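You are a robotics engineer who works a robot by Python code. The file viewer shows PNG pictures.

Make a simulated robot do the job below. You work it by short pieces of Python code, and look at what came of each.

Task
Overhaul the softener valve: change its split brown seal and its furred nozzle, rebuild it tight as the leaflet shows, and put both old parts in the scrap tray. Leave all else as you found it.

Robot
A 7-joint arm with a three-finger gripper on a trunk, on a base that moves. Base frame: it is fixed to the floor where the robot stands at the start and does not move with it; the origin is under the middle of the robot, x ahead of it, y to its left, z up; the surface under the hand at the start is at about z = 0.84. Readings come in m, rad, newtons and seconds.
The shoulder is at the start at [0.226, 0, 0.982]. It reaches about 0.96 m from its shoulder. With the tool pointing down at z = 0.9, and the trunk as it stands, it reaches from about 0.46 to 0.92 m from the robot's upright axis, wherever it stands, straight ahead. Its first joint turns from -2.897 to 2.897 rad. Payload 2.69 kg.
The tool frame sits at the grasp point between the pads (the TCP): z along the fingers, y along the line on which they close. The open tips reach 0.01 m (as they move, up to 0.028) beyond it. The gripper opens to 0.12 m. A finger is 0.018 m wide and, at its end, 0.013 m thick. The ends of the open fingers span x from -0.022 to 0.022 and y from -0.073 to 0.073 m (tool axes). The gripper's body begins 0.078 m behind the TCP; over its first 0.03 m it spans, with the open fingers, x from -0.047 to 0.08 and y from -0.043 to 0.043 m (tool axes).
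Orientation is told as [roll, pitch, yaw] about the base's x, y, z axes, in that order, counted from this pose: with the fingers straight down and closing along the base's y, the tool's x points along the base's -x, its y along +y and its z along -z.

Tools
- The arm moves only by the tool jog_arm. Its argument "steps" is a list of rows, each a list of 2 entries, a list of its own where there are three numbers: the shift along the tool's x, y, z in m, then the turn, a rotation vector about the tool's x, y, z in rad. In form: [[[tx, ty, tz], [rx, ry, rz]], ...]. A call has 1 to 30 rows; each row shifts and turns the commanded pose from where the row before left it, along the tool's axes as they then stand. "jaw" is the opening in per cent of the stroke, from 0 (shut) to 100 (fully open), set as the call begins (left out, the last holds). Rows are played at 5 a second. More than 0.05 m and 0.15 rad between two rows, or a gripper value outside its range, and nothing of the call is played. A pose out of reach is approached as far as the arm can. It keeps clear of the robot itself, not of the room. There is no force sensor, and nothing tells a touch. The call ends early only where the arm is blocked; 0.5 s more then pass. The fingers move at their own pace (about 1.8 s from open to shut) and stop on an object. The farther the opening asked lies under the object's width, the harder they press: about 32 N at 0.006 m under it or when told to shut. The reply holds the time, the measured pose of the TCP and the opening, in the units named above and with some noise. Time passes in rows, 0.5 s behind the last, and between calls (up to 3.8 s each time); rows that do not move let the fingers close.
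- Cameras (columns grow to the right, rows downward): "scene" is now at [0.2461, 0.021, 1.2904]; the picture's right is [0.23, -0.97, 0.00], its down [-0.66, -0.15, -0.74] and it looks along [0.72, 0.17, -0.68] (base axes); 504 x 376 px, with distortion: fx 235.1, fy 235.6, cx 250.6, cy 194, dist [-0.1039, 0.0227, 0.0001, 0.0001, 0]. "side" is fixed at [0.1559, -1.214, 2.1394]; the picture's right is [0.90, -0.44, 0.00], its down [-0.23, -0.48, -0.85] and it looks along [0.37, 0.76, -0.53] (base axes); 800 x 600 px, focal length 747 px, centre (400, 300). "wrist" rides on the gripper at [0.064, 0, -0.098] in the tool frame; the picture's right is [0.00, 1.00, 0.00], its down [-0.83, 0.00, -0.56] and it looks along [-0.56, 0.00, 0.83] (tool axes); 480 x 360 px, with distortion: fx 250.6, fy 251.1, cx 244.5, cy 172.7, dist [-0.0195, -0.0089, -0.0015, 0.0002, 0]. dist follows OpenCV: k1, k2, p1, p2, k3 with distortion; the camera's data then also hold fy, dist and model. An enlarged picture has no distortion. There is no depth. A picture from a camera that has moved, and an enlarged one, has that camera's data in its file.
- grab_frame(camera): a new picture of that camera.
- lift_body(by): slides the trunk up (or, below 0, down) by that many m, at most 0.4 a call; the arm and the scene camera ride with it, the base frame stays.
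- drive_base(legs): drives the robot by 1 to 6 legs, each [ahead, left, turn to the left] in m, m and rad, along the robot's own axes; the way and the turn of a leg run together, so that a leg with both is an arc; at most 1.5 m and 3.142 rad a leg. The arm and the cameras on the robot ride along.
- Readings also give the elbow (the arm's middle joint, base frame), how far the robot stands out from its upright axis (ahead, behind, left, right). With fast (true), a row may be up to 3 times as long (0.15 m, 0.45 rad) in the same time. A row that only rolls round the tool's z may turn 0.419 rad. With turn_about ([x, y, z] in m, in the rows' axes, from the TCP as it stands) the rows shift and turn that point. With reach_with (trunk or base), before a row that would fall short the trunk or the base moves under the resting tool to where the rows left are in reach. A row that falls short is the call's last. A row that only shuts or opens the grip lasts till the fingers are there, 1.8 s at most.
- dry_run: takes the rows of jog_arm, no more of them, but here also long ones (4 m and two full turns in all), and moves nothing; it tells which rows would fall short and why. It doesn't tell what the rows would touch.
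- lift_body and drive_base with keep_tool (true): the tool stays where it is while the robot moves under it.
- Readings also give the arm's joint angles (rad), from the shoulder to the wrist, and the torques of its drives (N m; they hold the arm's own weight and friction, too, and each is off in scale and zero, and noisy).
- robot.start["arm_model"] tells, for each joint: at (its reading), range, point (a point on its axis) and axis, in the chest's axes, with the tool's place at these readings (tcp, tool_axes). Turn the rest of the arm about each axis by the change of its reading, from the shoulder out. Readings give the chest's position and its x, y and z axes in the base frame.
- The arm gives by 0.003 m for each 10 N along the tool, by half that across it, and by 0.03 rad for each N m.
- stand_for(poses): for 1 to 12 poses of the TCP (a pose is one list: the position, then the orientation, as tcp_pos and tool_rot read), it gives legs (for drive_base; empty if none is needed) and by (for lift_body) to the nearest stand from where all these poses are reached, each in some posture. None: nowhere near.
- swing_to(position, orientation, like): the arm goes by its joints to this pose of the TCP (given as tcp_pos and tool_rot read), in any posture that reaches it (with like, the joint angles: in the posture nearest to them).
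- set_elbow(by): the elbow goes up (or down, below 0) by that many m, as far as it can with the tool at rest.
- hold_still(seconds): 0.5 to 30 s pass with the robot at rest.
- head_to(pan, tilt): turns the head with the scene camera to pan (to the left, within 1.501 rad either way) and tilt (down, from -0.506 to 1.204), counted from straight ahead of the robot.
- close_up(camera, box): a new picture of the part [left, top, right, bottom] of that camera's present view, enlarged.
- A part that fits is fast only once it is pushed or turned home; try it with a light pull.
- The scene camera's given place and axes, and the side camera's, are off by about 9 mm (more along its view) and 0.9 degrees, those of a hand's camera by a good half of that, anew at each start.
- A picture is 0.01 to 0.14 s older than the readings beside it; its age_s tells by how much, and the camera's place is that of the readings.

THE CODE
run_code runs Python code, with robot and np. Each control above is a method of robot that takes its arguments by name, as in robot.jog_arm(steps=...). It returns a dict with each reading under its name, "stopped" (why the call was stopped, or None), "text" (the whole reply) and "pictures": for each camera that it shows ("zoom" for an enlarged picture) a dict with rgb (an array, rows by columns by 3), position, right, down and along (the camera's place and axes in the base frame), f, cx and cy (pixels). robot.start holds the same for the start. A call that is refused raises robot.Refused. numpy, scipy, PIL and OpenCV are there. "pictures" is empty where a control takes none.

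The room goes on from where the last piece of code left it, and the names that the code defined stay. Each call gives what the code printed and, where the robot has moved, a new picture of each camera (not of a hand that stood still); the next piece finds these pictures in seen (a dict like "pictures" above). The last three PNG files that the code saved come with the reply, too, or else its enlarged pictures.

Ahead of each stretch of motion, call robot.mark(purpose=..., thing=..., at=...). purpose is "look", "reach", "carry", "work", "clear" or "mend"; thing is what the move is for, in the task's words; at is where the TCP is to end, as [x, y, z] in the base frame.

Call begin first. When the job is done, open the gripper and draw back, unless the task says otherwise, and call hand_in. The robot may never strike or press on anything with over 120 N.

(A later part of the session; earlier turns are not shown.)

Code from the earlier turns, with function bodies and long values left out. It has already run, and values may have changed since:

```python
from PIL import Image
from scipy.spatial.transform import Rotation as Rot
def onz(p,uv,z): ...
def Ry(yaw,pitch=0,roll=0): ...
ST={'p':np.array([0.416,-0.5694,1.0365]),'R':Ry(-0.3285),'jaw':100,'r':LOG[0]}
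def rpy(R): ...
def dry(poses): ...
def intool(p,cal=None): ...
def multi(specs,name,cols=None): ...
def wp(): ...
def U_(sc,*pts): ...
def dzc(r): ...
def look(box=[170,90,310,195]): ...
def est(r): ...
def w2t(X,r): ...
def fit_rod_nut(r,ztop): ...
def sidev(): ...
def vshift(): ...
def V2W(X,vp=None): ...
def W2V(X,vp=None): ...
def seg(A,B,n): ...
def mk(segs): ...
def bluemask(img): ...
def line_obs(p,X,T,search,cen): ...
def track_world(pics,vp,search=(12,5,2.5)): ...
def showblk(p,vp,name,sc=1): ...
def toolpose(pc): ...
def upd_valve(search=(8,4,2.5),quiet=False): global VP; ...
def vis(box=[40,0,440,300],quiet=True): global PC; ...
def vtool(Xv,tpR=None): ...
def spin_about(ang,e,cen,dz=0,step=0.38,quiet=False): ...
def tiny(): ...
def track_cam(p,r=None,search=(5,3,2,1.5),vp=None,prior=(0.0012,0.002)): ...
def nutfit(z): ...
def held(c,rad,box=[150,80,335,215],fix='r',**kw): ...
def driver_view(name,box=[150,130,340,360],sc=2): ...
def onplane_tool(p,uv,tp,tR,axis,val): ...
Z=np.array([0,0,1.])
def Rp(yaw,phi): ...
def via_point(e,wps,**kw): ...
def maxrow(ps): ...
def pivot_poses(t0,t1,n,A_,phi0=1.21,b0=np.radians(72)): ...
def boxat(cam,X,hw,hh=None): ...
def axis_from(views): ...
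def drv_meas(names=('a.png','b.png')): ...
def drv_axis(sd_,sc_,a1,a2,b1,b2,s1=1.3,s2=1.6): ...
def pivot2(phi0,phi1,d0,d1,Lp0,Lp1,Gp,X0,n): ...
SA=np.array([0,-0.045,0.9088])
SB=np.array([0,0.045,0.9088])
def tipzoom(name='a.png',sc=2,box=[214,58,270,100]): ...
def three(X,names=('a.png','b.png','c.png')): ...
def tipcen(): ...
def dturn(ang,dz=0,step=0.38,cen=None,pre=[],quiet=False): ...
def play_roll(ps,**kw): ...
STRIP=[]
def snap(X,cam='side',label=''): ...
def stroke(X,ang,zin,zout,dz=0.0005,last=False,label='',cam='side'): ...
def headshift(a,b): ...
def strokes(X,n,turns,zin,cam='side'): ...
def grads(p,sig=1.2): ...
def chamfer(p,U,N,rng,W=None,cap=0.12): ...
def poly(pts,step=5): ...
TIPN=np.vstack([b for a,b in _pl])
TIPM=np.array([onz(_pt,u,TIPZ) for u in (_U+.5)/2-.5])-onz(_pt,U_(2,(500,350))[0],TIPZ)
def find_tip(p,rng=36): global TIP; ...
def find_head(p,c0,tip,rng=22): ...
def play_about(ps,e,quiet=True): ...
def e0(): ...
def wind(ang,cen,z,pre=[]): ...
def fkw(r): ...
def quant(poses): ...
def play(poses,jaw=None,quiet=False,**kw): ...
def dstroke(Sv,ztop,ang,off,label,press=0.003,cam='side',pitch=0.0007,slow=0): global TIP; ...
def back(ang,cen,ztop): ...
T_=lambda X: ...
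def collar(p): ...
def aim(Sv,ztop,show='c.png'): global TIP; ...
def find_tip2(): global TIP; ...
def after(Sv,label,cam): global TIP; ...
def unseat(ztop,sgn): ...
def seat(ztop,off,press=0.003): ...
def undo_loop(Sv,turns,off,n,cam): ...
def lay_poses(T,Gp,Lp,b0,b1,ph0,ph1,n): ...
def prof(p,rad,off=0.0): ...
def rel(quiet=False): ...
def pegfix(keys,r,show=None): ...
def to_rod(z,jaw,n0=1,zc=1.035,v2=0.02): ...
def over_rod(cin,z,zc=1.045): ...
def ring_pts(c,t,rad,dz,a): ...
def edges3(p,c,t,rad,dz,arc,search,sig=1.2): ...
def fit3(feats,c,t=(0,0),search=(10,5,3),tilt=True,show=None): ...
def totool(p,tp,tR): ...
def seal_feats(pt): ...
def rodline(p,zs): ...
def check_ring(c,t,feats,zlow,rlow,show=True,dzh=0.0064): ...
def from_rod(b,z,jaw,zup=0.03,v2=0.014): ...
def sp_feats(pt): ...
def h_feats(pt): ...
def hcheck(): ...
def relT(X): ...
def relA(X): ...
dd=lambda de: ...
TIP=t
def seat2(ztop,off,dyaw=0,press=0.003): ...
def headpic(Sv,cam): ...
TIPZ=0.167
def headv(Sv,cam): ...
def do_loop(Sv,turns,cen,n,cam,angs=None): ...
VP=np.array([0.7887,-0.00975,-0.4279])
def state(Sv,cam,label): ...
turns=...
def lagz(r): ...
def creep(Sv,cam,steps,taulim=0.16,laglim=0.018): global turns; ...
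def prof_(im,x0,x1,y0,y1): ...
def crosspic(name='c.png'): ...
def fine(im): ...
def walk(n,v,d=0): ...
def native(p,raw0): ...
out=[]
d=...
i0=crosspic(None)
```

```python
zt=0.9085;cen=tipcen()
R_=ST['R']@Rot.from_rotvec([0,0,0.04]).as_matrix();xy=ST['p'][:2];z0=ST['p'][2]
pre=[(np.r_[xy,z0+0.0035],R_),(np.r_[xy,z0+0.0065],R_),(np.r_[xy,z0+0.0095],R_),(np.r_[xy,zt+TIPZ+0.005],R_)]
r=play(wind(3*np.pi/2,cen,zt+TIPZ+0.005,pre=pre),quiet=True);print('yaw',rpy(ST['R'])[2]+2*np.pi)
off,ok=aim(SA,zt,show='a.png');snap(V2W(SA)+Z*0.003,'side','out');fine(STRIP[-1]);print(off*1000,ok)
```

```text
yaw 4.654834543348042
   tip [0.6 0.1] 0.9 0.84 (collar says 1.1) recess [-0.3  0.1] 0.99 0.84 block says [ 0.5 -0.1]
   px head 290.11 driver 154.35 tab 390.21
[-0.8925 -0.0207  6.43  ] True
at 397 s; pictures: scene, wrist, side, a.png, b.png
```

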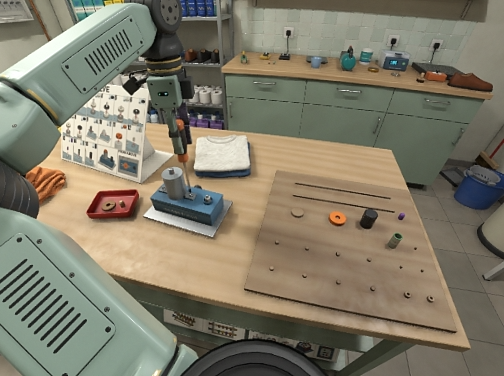

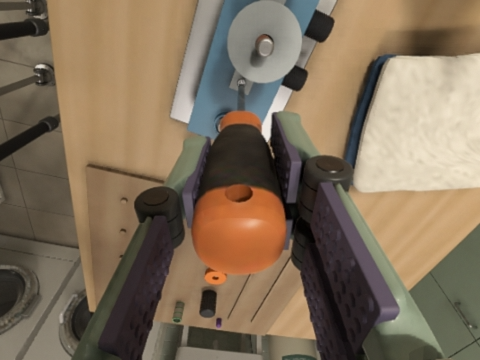

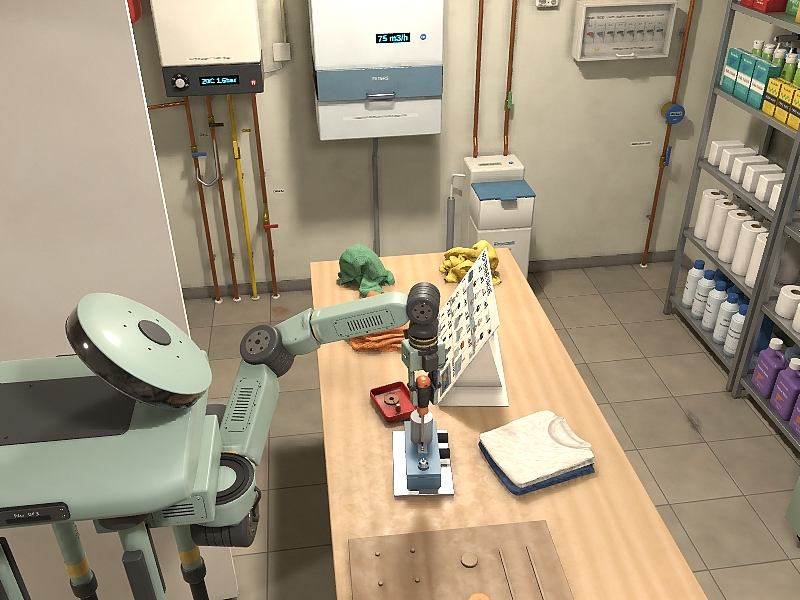

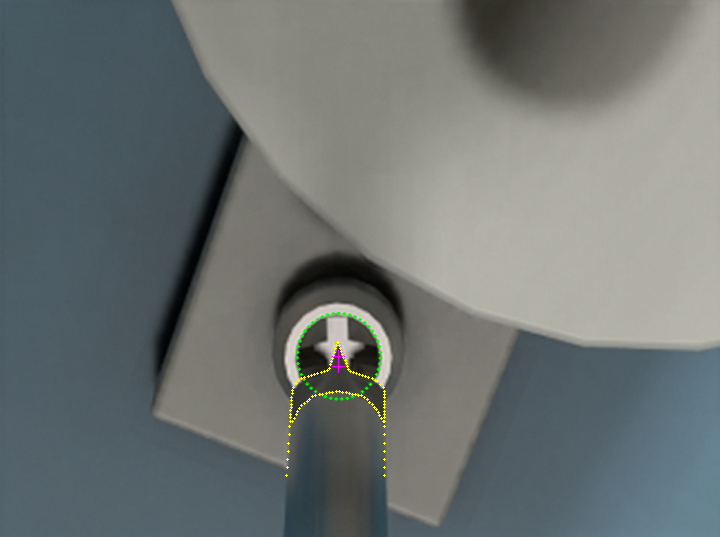

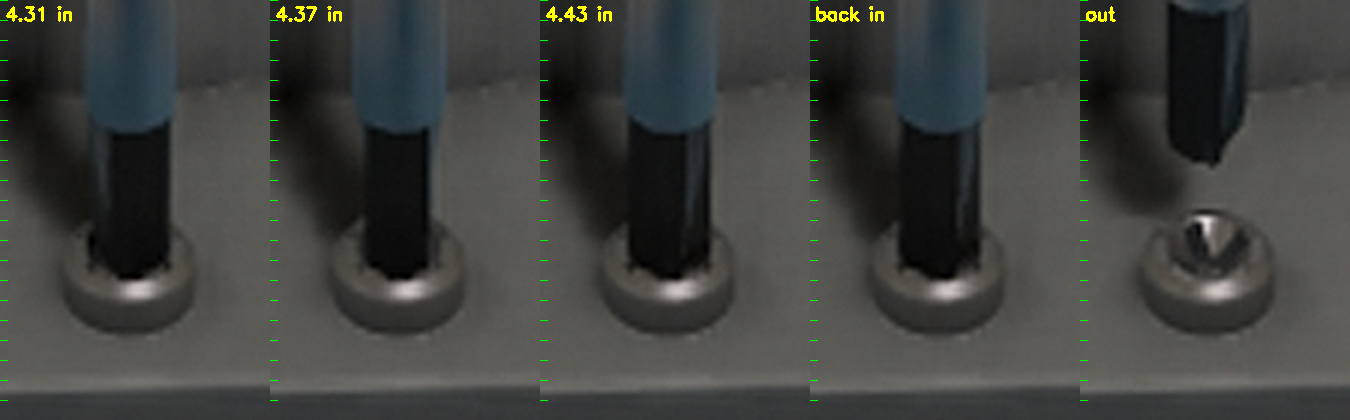

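```python
r=play(dturn(-0.5,pre=seat2(zt,off,press=0.0048),step=0.25),quiet=True);turns+=0.42/2/np.pi
mis=state(SA,'side','%.2f'%turns);fine(STRIP[-1])
def firm(r,mis): return r['joint torques'][6]>0.36 or lagz(r)>0.022 or mis>0.001 or r['gripper_width']>0.0318 or dzc(r)>0.0068
for k in range(3):
    if firm(r,mis): break
    r=play(dturn(-0.4,step=0.2),quiet=True);turns+=0.4/2/np.pi
    mis=state(SA,'side','%.2f'%turns);fine(STRIP[-1])
crosspic('a.png');print(rpy(ST['R'])[2]%(2*np.pi))
```

```text
4.49 z 1.071 dz 4.4 tau [ 0.49 15.53 -5.21 -1.71 -0.59  0.19  0.33] q7 -1.618 lag 0.011 tip [0.8 0.1] 0.87 col 1.1 recess-tip [-0.2 -0. ] 0.92
   w 0.0314 head (np.float64(908.4), np.float64(905.45)) valve [ 0.2  0.4 -0.9] 204
   px head 290.06 driver 133.97 tab 390.34
4.56 z 1.0715 dz 5.0 tau [ 0.41 15.83 -5.26 -1.85 -0.44 -0.1   0.32] q7 -1.215 lag 0.011 tip [1. 0.] 0.86 col 1.1 recess-tip [-0.1  0.2] 0.95
   w 0.0314 head (np.float64(908.35), np.float64(905.45)) valve [ 0.2  0.4 -1. ] 204
   px head 290.17 driver 133.82 tab 390.43
4.62 z 1.0719 dz 5.4 tau [-0.6  15.06 -5.3  -0.83 -0.55 -0.03  0.38] q7 -0.824 lag 0.015 tip [ 1. -0.] 0.83 col 1.1 recess-tip [-0.1  0.2] 0.94
   w 0.0314 head (np.float64(908.35), np.float64(905.3)) valve [ 0.2  0.4 -1. ] 204
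   px head 290.38 driver 133.32 tab 390.52
3.3548345031895197
at 400 s; pictures: scene, wrist, side, b.png, a.png
```

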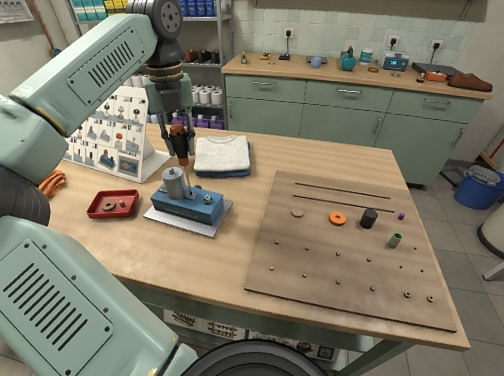

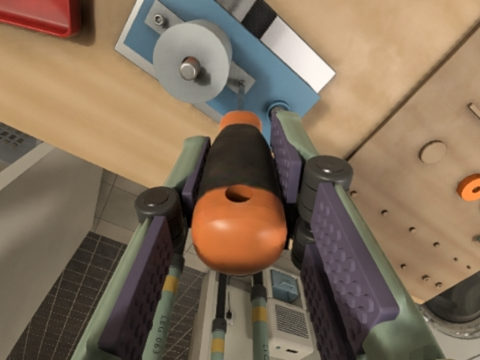

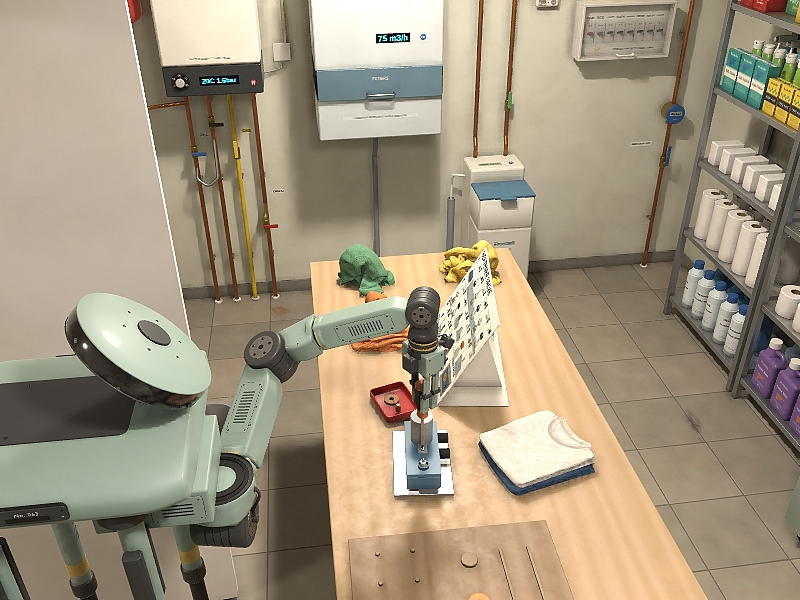

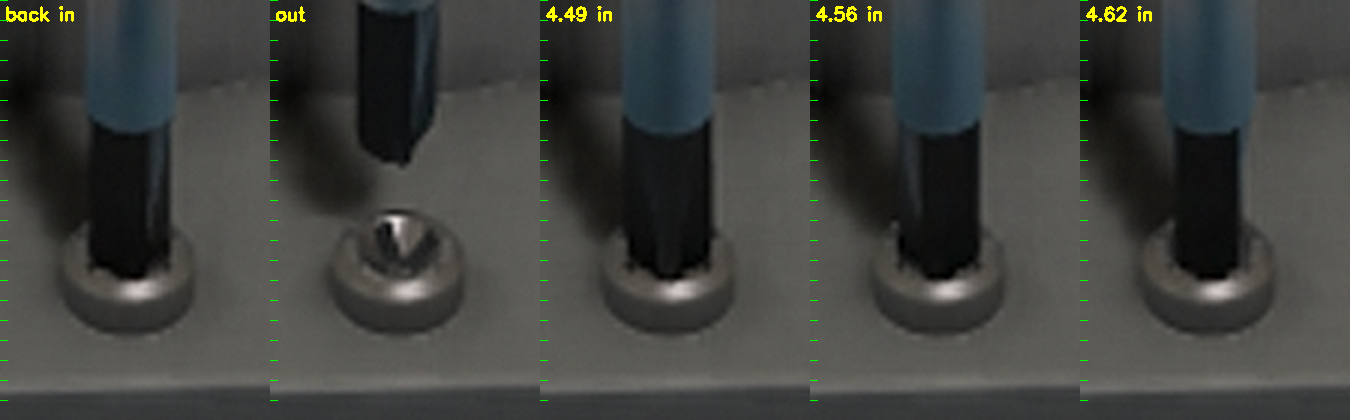

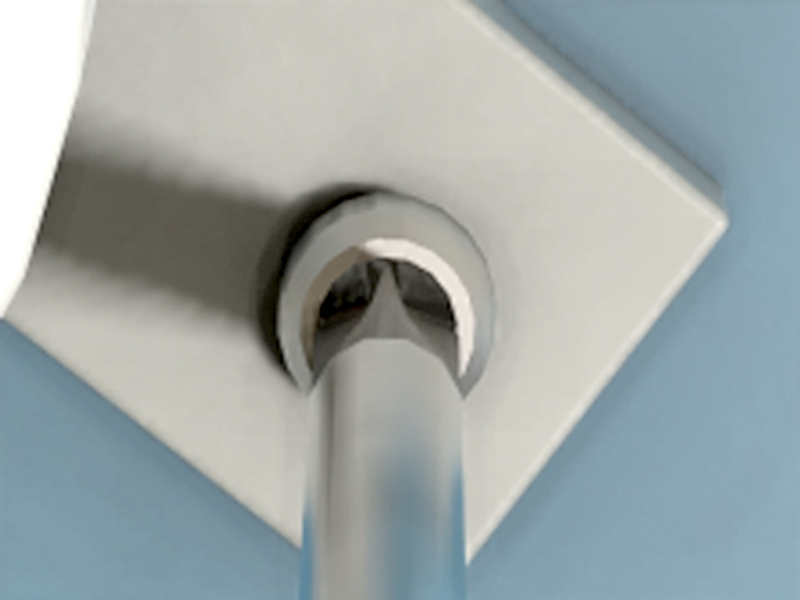

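```python
def firm(r,mis): return r['joint torques'][6]>0.53 or lagz(r)>0.028 or mis>0.001 or r['gripper_width']>0.0317 or dzc(r)>0.0068
for k in range(4):
    r=play(dturn(-0.4,step=0.2),quiet=True);turns+=0.4/2/np.pi
    mis=state(SA,'side','%.2f'%turns);fine(STRIP[-1])
    if firm(r,mis): break
crosspic('a.png');print(rpy(ST['R'])[2]%(2*np.pi))
```

```text
4.68 z 1.072 dz 5.5 tau [-0.06 14.21 -5.06 -1.12 -0.55 -0.29  0.23] q7 -0.421 lag 0.017 tip [ 1.  -0.2] 0.86 col 0.8 recess-tip [-0.1  0.3] 0.88
   w 0.0314 head (np.float64(908.35), np.float64(905.45)) valve [ 0.2  0.4 -0.9] 204
   px head 290.42 driver 133.52 tab 390.68
4.75 z 1.071 dz 4.4 tau [ 1.18 15.27 -5.3  -1.52 -0.44  0.03  0.77] q7 -0.035 lag 0.033 tip [1.5 0. ] 0.77 col 3.8 recess-tip [-0.3  0.2] 0.73
   w 0.032 head (np.float64(908.35), np.float64(905.45)) valve [ 0.2  0.4 -0.9] 204
   px head 290.22 driver 133.14 tab 390.77
2.5548345423380807
at 402 s; pictures: scene, wrist, side, b.png, a.png
```

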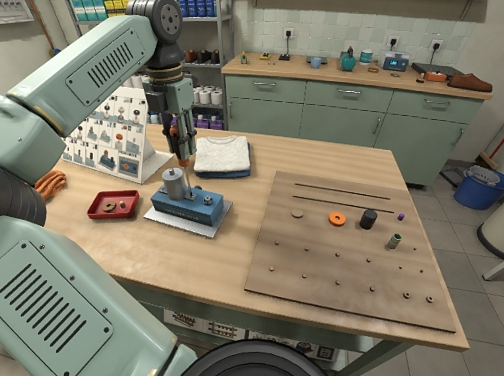

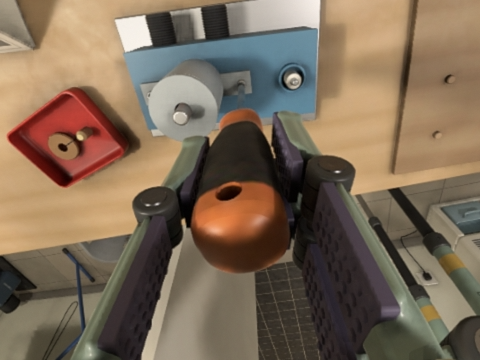

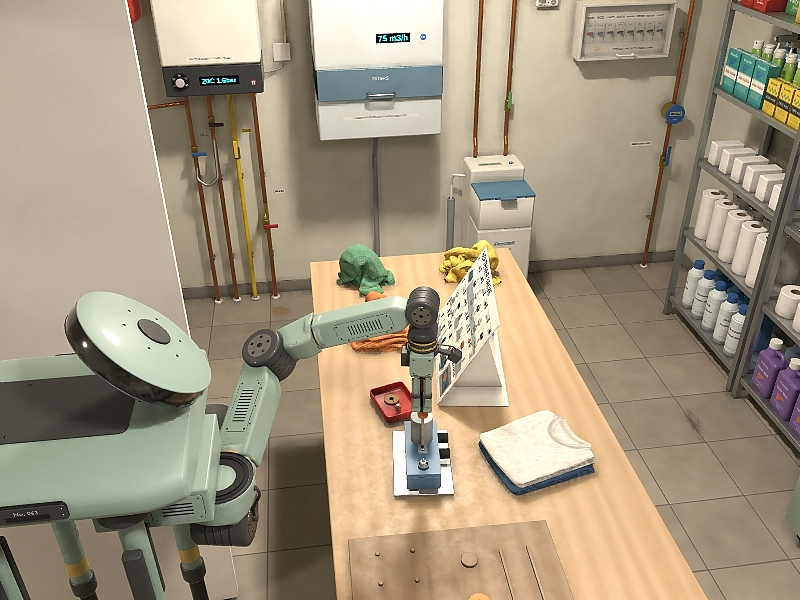

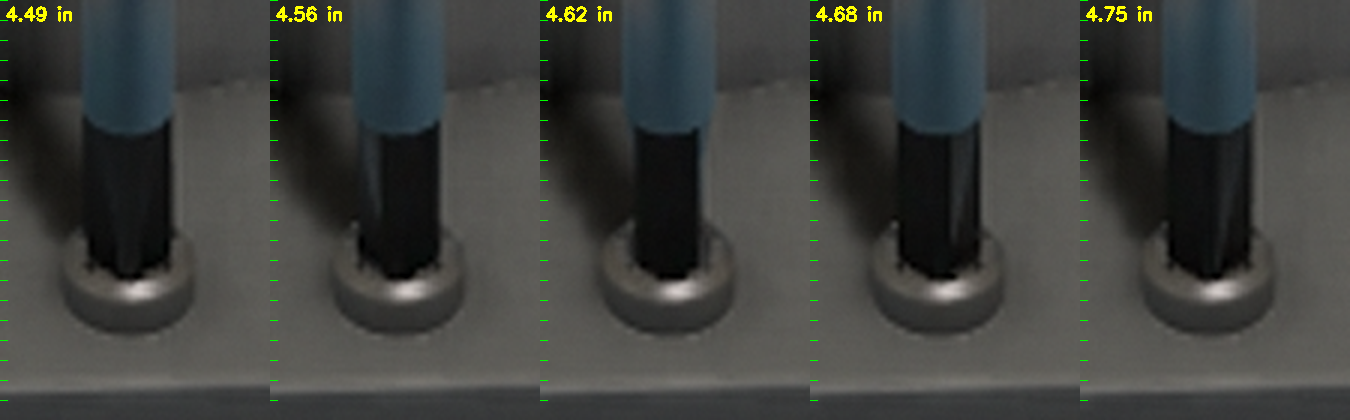

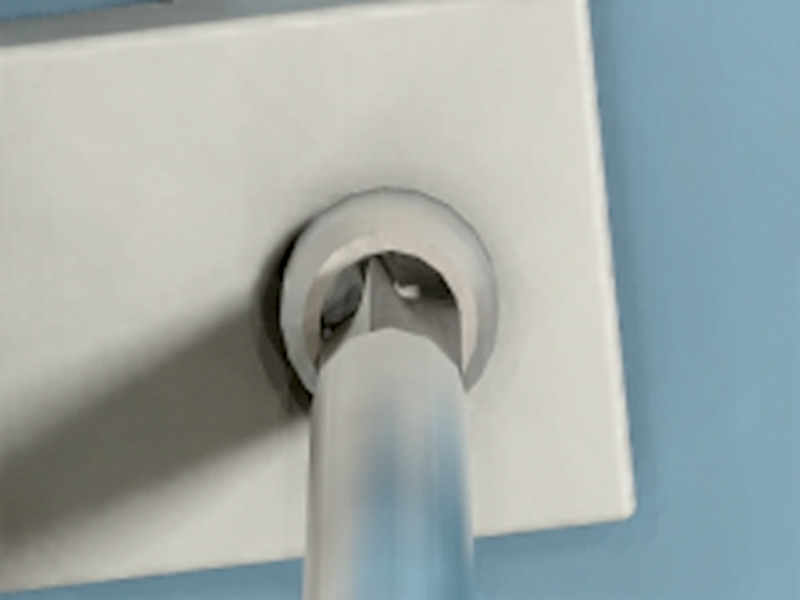

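```python
for k,a in enumerate((0.1,0.06,0.05,0.05,0.04,0.04)):
    r=play(dturn(a,step=0.1),quiet=True);print(round(rpy(ST['R'])[2],3),'tau7',r['joint torques'][6],'lag',round(lagz(r),3),'w',r['gripper_width'])
    if r['joint torques'][6]<0.06: break
state(SA,'side','back');fine(STRIP[-1]);crosspic('a.png');None
```

```text
2.655 tau7 -0.11 lag -0.002 w 0.032
back z 1.0714 dz 4.9 tau [-0.13 15.85 -5.25 -2.13 -0.28 -0.3  -0.11] q7 -0.096 lag -0.002 tip [1.6 0.1] 0.76 col 4.0 recess-tip [-0.3  0.2] 0.72
   w 0.032 head (np.float64(908.35), np.float64(905.4)) valve [ 0.2  0.4 -1. ] 204
   px head 290.39 driver 133.76 tab 390.58
at 402 s; pictures: scene, wrist, side, b.png, a.png
```

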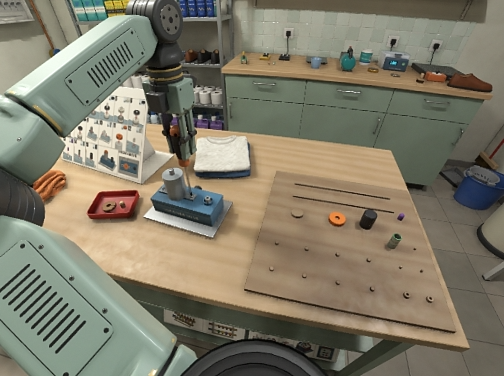

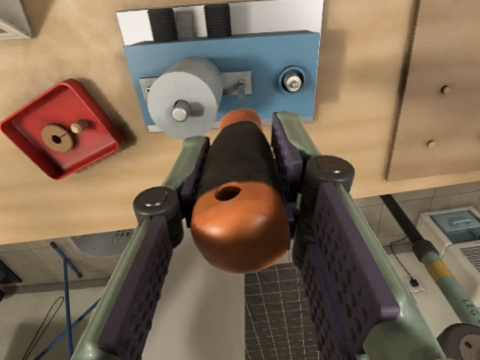

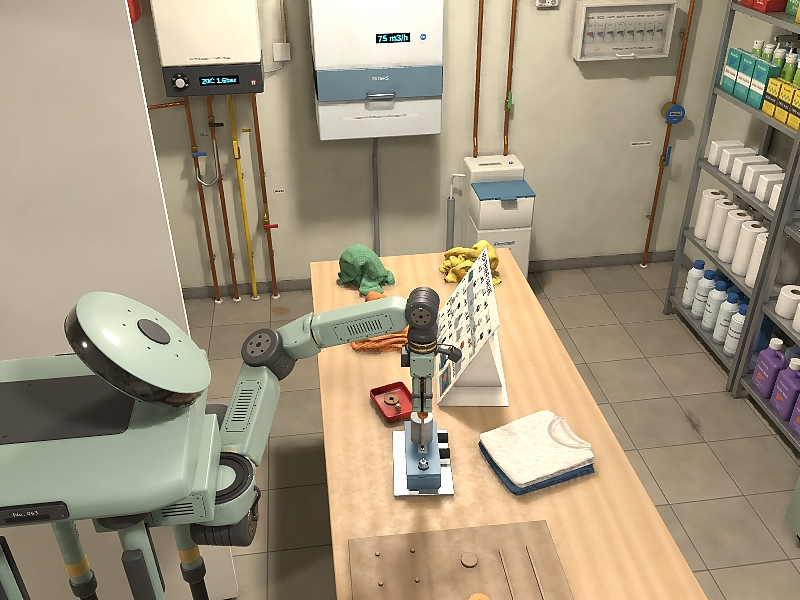

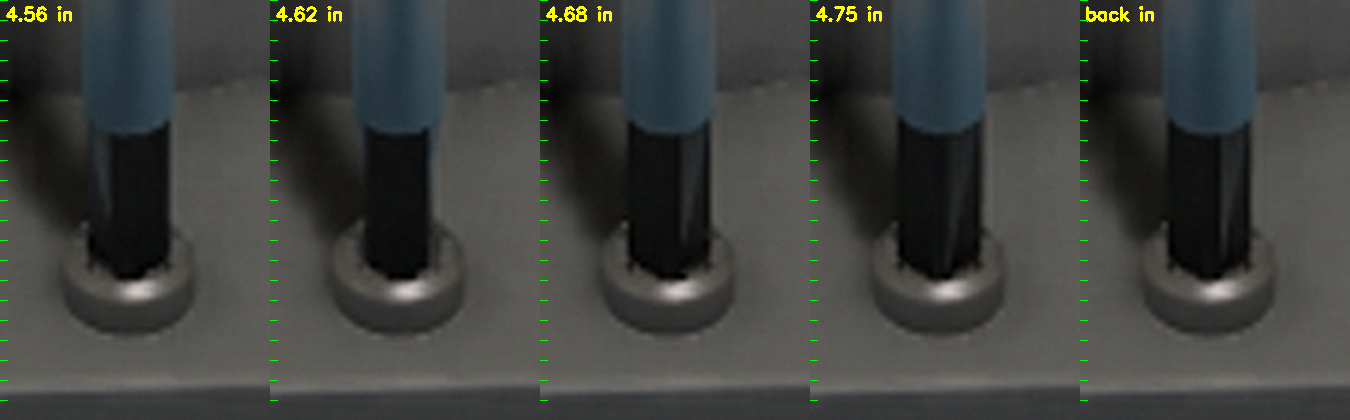

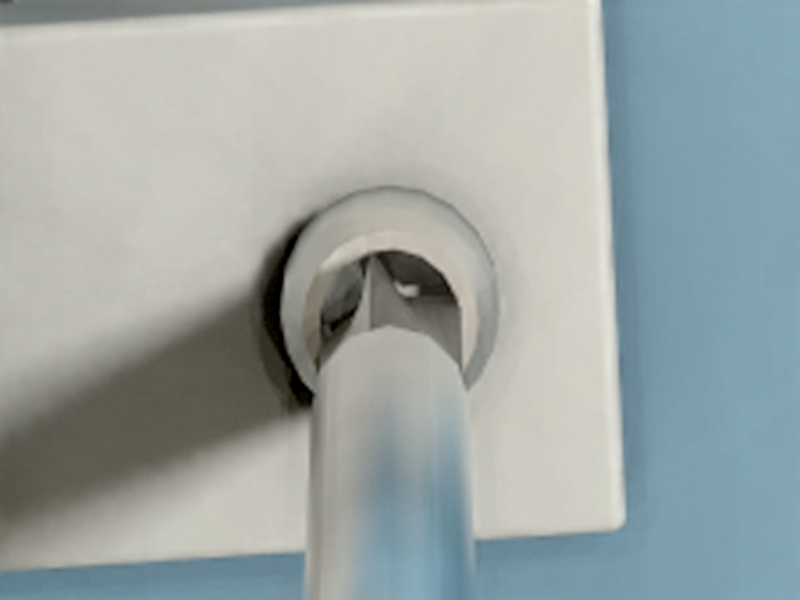

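```python
robot.mark(purpose='carry',thing='screwdriver to the left-hand screw',at=[0.807,0.031,1.085])
BL=0.245;YB0=4.05-BL
R_=ST['R']@Rot.from_rotvec([0,0,0.025]).as_matrix();xy=ST['p'][:2];z0=ST['p'][2]
pre=[(np.r_[xy,z0+0.0035],R_),(np.r_[xy,z0+0.0065],R_),(np.r_[xy,z0+0.0095],R_),(np.r_[xy,z0+0.013],R_)]
sv=(ST['p'].copy(),ST['R'].copy());ST['p'],ST['R']=pre[-1];X0=ST['p']+ST['R']@TIP;bi=np.array([-0.0022,0.0006,0])
ps=pre+via_point(TIP,[(X0+Z*0.01,R_,0.01),(V2W([-0.048,-0.03,0.926])+bi,Ry(3.0)),(V2W([-0.048,0.03,0.926])+bi,Ry(3.45)),(V2W([0,0.045,0.925])+bi,Ry(YB0)),(V2W([0,0.045,0.9175])+bi,Ry(YB0),0.006)],v=0.025,blend=0.012)
ST['p'],ST['R']=sv
print(maxrow(ps),min(np.linalg.norm((p+R@TIP)[:2]-VP[:2]) for p,R in ps));_=dry(ps);r=play(ps)
print(np.round(TIPM[::8]*1000,1))
off,ok=aim(SB,0.9116,show='a.png');print(off*1000,ok)
_=multi([('scene',boxat('scene',V2W(SB)+Z*0.008,21),1.4),('side',boxat('side',V2W(SA)+Z*0.008,20),0.8)],'b.png');crosspic('c.png');None
```

```text
(np.float64(0.019), np.float64(0.135), 16) 0.04386247558193441
every row is in reach
t 406.0 cmd [0.8039 0.0308 1.0845] rpy [-0.     0.    -2.478] w 0.032 | tcp-cmd [1.1 1.8 0.5] [-5. -4.  1.] cam-cmd [2.  1.6 1. ] [-5. -2.  0.]
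   q [-1.367  1.997  1.335  1.227  1.223  1.913 -0.965] tau [-0.49 20.77 -7.82 -2.7  -0.34 -0.2   0.01]
[[-0.1 -0.6  0. ]
 [ 1.5 -0.   0. ]
 [ 0.2  0.5  0. ]
 [-0.6 -1.8  0. ]
 [-1.8 -3.1  0. ]
 [-3.6 -3.2  0. ]
 [-0.8  2.3  0. ]
 [-2.3  3.1  0. ]
 [-3.4 -2.9  0. ]
 [-2.  -1.7  0. ]
 [-1.7  0.1  0. ]
 [-2.   1.8  0. ]
 [-3.4  2.9  0. ]
 [-7.2 -3.5  0. ]]
   tip [6.1 1.4] 0.72 0.63 (collar says 4.3) recess [1.8 1. ] 0.59 0.61 block says [2.4 0.7]
[-4.2644 -0.4169  6.6282] False
at 406 s; pictures: scene, wrist, side, a.png, b.png, c.png
```

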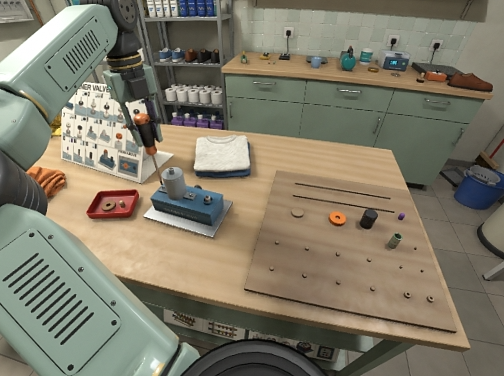

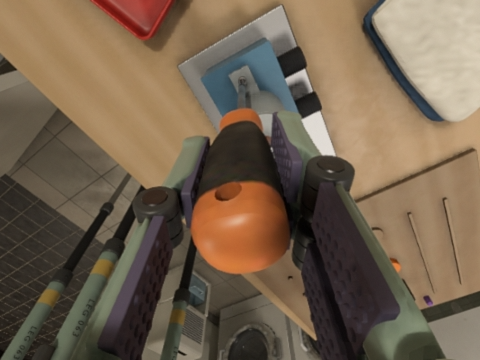

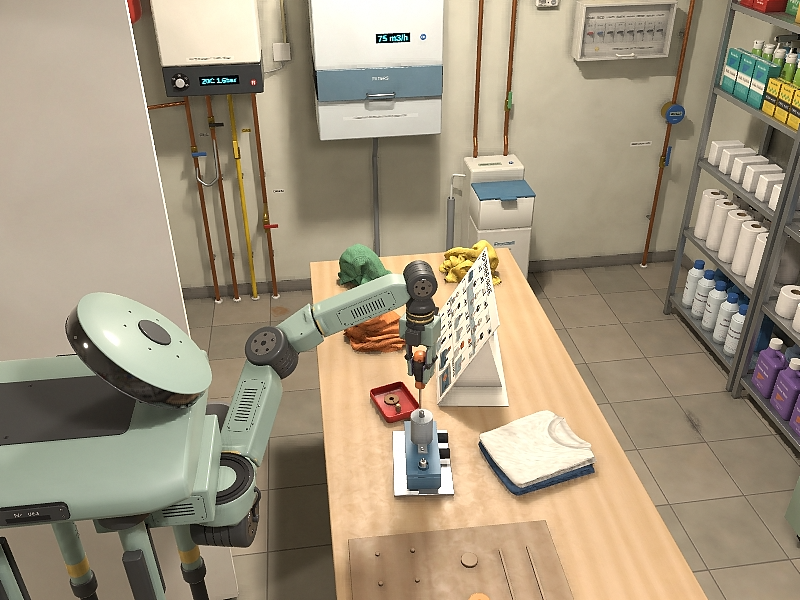

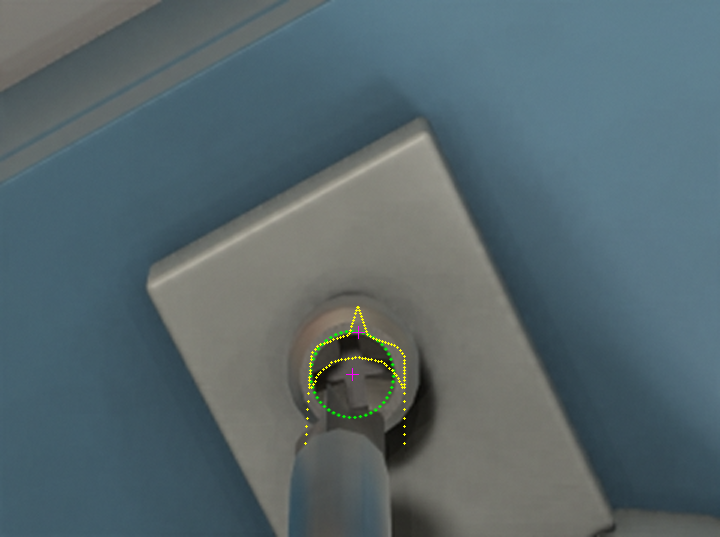

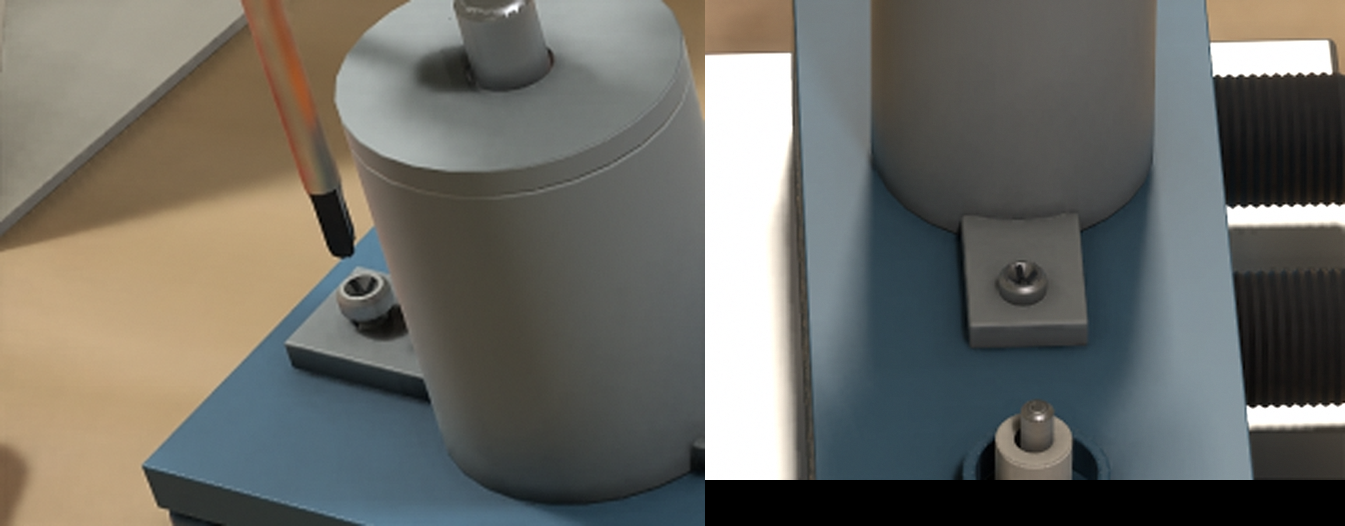

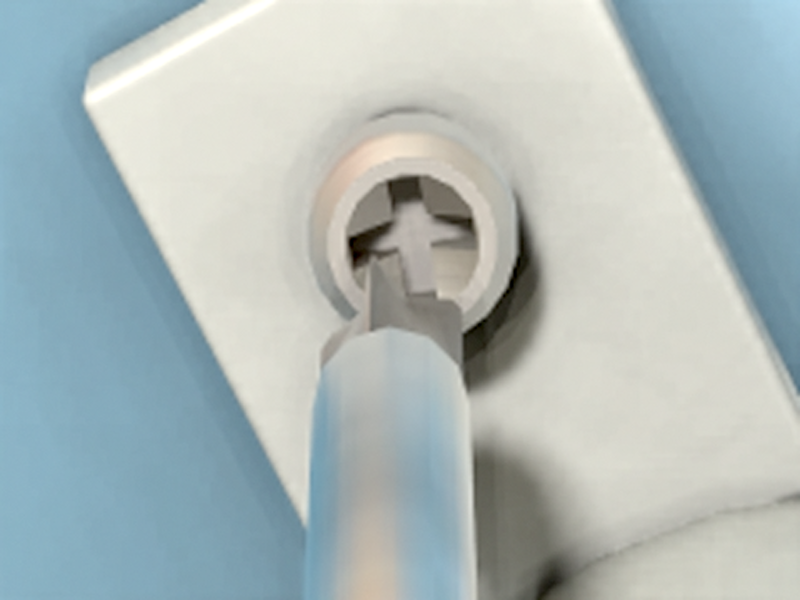

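```python
pz=intool(look([230,75,254,93]));sc_=800/pz['rgb'].shape[1]
def tp_(u): return onz(pz,U_(sc_,u)[0],TIPZ)
TIP=tp_((390,327))+[0.0017,-0.0001,0];print(TIP*1000)
TIPM0,TIPN0=TIPM.copy(),TIPN.copy()
lines=[[(310,500),(314,410),(320,375)],[(474,500),(470,400),(463,365)],[(322,372),(335,352),(350,335),(365,330),(385,327),(410,332),(430,340),(450,355),(462,372)],[(321,360),(323,345),(335,331),(352,318),(363,303),(367,280),(372,260),(380,255),(394,252),(402,270),(408,294),(425,296),(440,298),(452,299),(462,310),(463,355)]]
Pm=[];Nm=[]
for ln in lines:
    ln=np.array(ln,float)
    for a,b in zip(ln[:-1],ln[1:]):
        n=max(1,int(round(np.linalg.norm(b-a)/(7 if ln[:,1].max()<400 else 12))));d=(b-a)/np.linalg.norm(b-a)
        for k in range(n): Pm.append(tp_(a+(b-a)*(k+.5)/n)-TIP);Nm.append([d[1],-d[0]])
TIPM=np.array(Pm);TIPN=np.array(Nm);print(len(TIPM))
cl=collar(look([195,60,291,132]));COLREF=(cl[0],TIP[0])
off,ok=aim(SB,0.9116,show='a.png');print(off*1000,ok)
```

```text
[  1.4097   0.0627 167.    ]
88
   tip [1.6 0.1] 0.86 0.62 (collar says 1.4) recess [1.7 1.2] 0.69 0.63 block says [2.4 0.7]
[0.1288 1.037  6.6282] True
at 406 s; pictures: a.png
```

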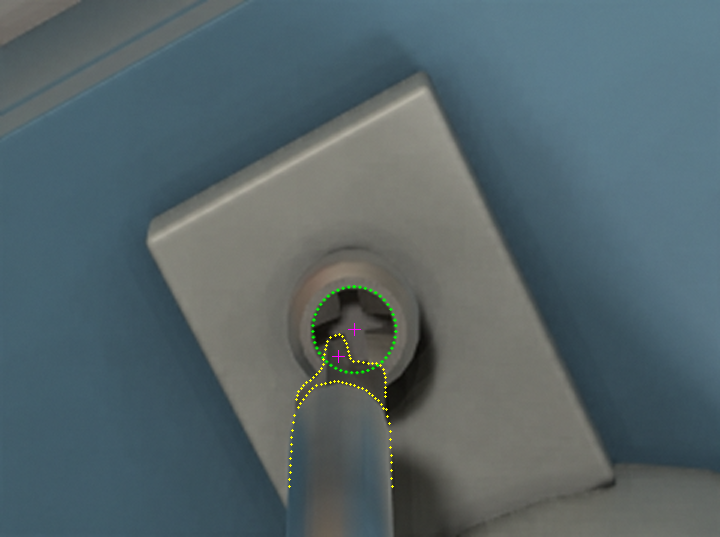

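```python
robot.mark(purpose='work',thing='left-hand screw',at=[0.807,0.031,1.076])
STRIP.clear();snap(V2W(SB)+Z*0.003,'scene','0');print(headv(SB,'scene'))
ang=(YB0-0.1)-0.15
r=play(dturn(-ang,dz=-0.0004,pre=seat2(0.9116,np.array([0.0002,0.0009]),-0.1)),quiet=True);turns=(ang-0.06)/2/np.pi;cen=tipcen()
mis=after(SB,'%.2f'%turns,'scene');print(headv(SB,'scene'))
crosspic('a.png');None
```

```text
(np.float64(912.95), np.float64(908.05))
0.56 z 1.0732 dz 2.1 tau [ 0.55 19.16 -6.54 -1.53 -0.55 -0.38  0.  ] q7 2.662 lag 0.003 tip [ 0.8 -0.1] 0.76 col 0.5 recess-tip [-0.2  0.2] 0.95
(np.float64(902.5), np.float64(902.5))
at 409 s; pictures: scene, wrist, side, b.png, a.png
```

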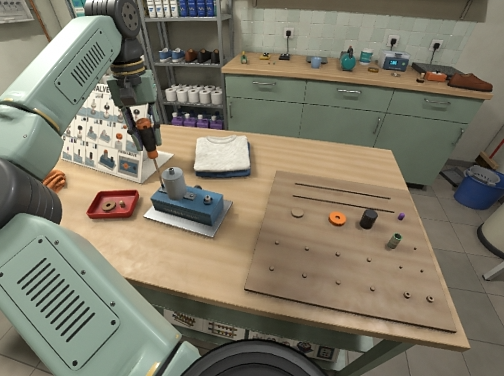

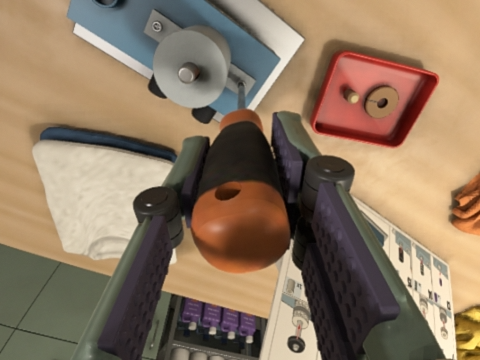

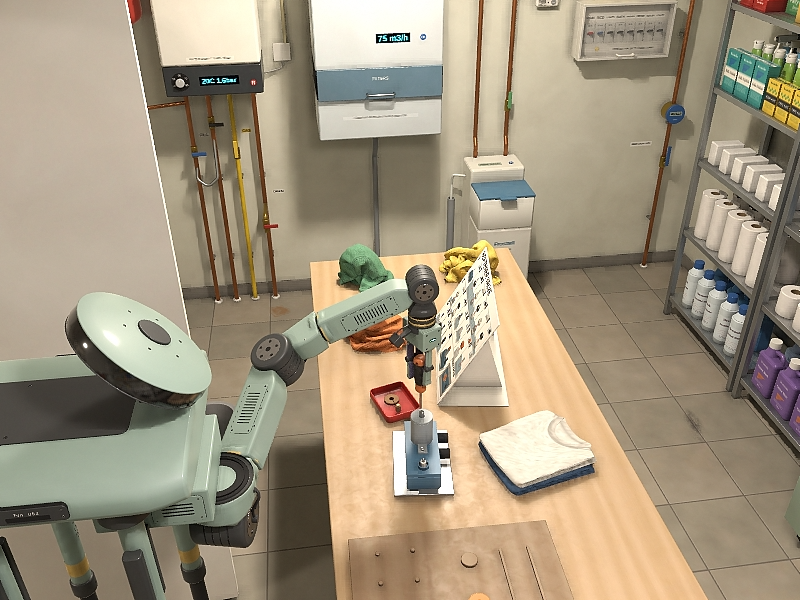

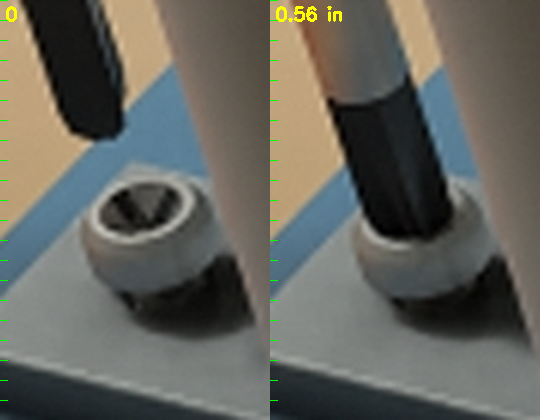

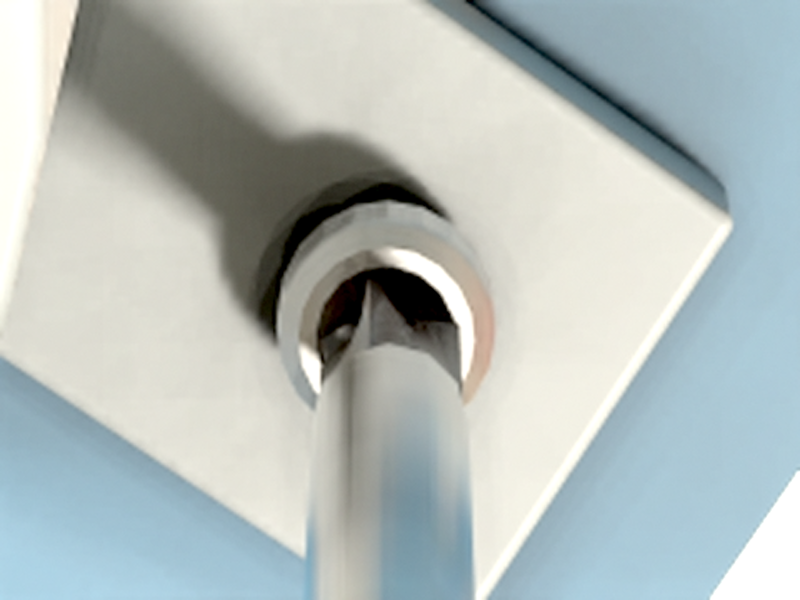

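```python
turns,cen,off=do_loop(SB,turns,cen,4,'scene');print(turns,off)
crosspic('a.png');None
```

```text
tip [ 0.8 -0. ] 0.85 0.6 (collar says 1.1) recess [1.9 0.1] 0.7 0.65 block says [ 2.5 -0.4]
1.31 z 1.074 dz 3.3 tau [-1.04 18.4  -6.47 -1.37 -0.14 -0.16  0.01] q7 2.66 lag 0.004 tip [ 1. -0.] 0.78 col 0.5 recess-tip [-0.6  0.2] 0.96
   head (np.float64(902.5), np.float64(902.5))
   tip [ 0.7 -0. ] 0.83 0.66 (collar says 1.1) recess [ 0.6 -0.8] 0.72 0.65 block says [ 1.2 -1.1]
2.06 z 1.0729 dz 2.7 tau [-0.27 19.2  -6.39 -1.18 -0.28 -0.03 -0.02] q7 2.653 lag 0.006 tip [ 0.2 -0.1] 0.8 col 0.2 recess-tip [-0.2  0.3] 0.95
   head (np.float64(902.5), np.float64(902.5))
   tip [ 0.3 -0.1] 0.76 0.61 (collar says 0.8) recess [-0.1  1.8] 0.73 0.65 block says [0.6 1.5]
2.81 z 1.0718 dz 2.1 tau [ 0.41 19.12 -5.81 -1.73 -0.23 -0.44 -0.04] q7 2.662 lag -0.002 tip [ 0.5 -0.1] 0.77 col 0.2 recess-tip [-0.6  0.3] 0.96
   head (np.float64(902.5), np.float64(902.5))
   tip [ 0.4 -0.1] 0.8 0.66 (collar says 0.8) recess [-0.  -1.4] 0.76 0.67 block says [ 0.5 -1.6]
3.56 z 1.0713 dz 2.2 tau [ 0.13 18.43 -6.42 -0.73 -0.72 -0.41 -0.03] q7 2.656 lag 0.0 tip [ 0.1 -0.2] 0.78 col -0.1 recess-tip [-0.6  0.4] 0.97
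   head (np.float64(902.5), np.float64(902.5))
3.5562465261061744 None
at 438 s; pictures: scene, wrist, side, c.png, b.png, a.png
```

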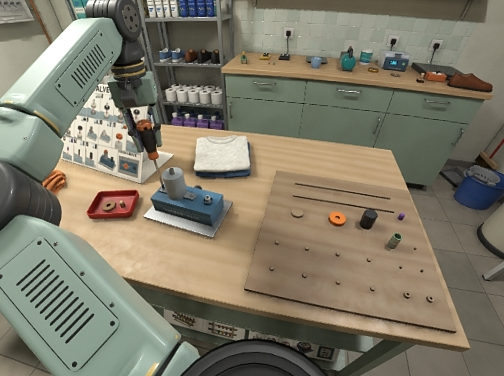

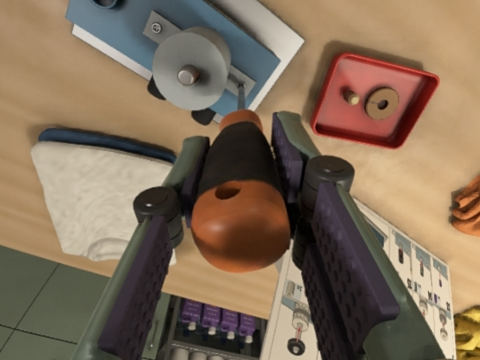

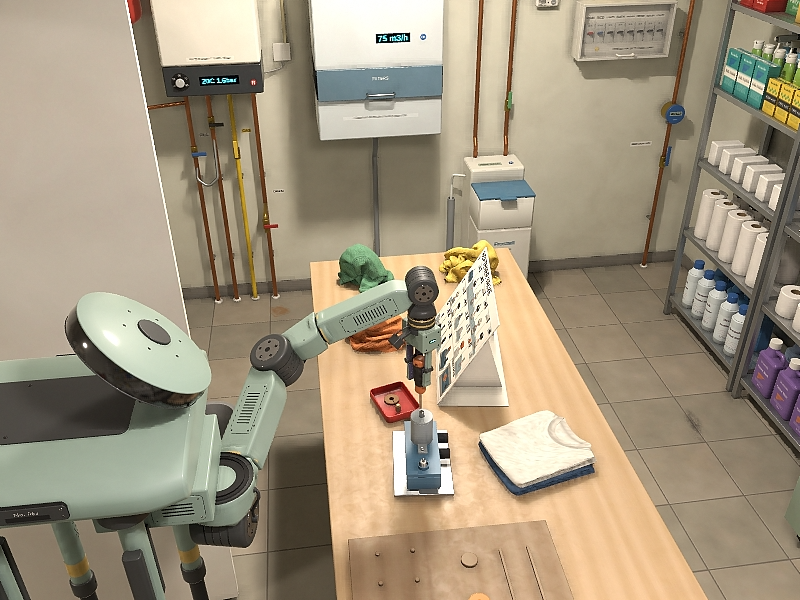

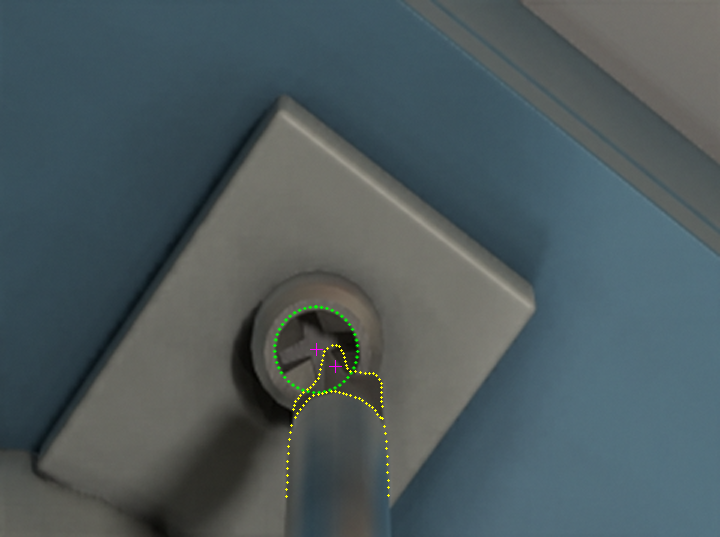

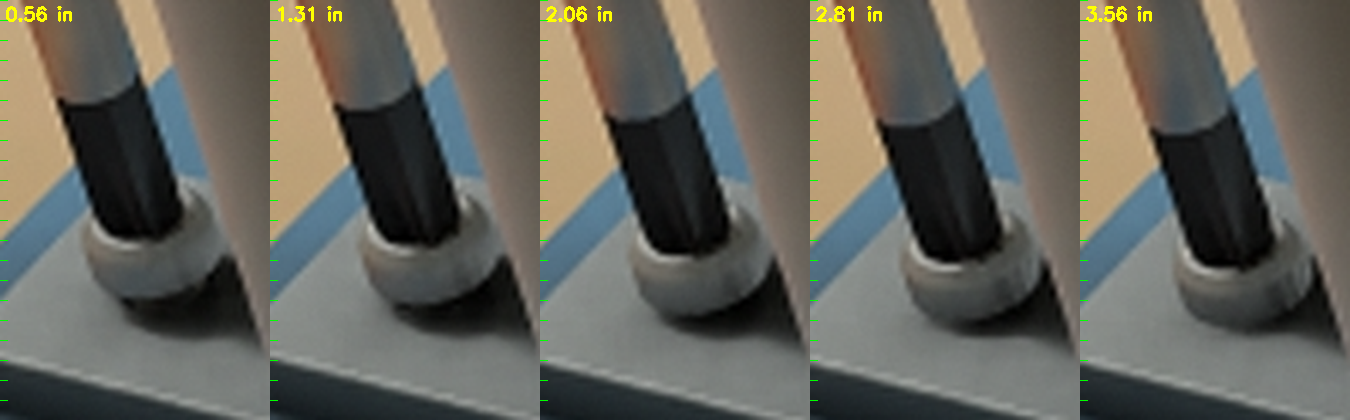

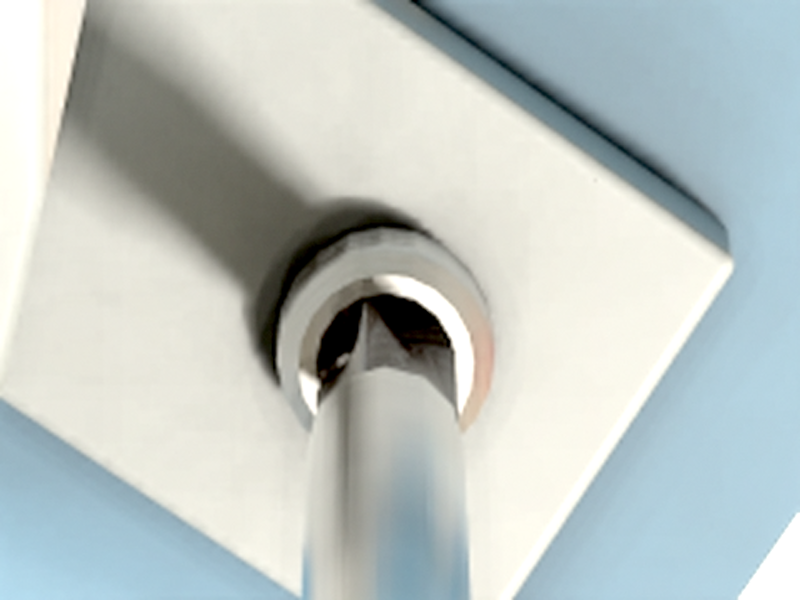

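```python
zt=0.9116-0.0007*turns
r=play(wind(3*np.pi/2,cen,zt+TIPZ+0.005,pre=unseat(zt,-1)),quiet=True)
off,ok=aim(SB,zt)
if ok:
    a=3.0
    r=play(dturn(-(a+0.06),dz=-0.0003,pre=seat2(zt,off,press=0.0045)),quiet=True);turns+=a/2/np.pi
    mis=state(SB,'scene','%.2f'%turns)
    for a in (0.9,0.8):
        if r['joint torques'][6]>0.16 or mis>0.0012 or r['gripper_width']>0.0323: break
        r=play(dturn(-a,step=0.3),quiet=True);turns+=a/2/np.pi;mis=state(SB,'scene','%.2f'%turns)
crosspic('a.png');None
```

```text
tip [-0.1 -0.2] 0.76 0.64 (collar says 0.5) recess [-0.5  0.2] 0.8 0.68 block says [-0.1  0.1]
4.03 z 1.0711 dz 3.8 tau [-0.74 16.81 -5.34 -1.57 -0.44 -0.21 -0.01] q7 0.932 lag 0.011 tip [-1.1 -0.4] 0.79 col -0.3 recess-tip [-0.3  0.1] 0.95
   w 0.032 head (np.float64(902.5), np.float64(902.5)) valve [ 0.1  0.1 -0.4] 201
4.18 z 1.0708 dz 3.5 tau [ 0.12 18.57 -5.75 -1.32 -0.17 -0.25  0.08] q7 1.841 lag 0.011 tip [-1.4 -0.4] 0.85 col -0.3 recess-tip [-0.6  0.5] 0.73
   w 0.032 head (np.float64(902.5), np.float64(902.5)) valve [ 0.1  0.  -0.4] 198
4.30 z 1.0714 dz 4.1 tau [-0.42 18.39 -6.75 -1.36 -0.31 -0.21  0.15] q7 2.639 lag 0.011 tip [-1.1 -0.3] 0.78 col -0.9 recess-tip [-0.6  0.3] 0.97
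   w 0.032 head (np.float64(902.5), np.float64(902.5)) valve [ 0.1  0.1 -0.5] 200
at 447 s; pictures: scene, wrist, side, c.png, b.png, a.png
```

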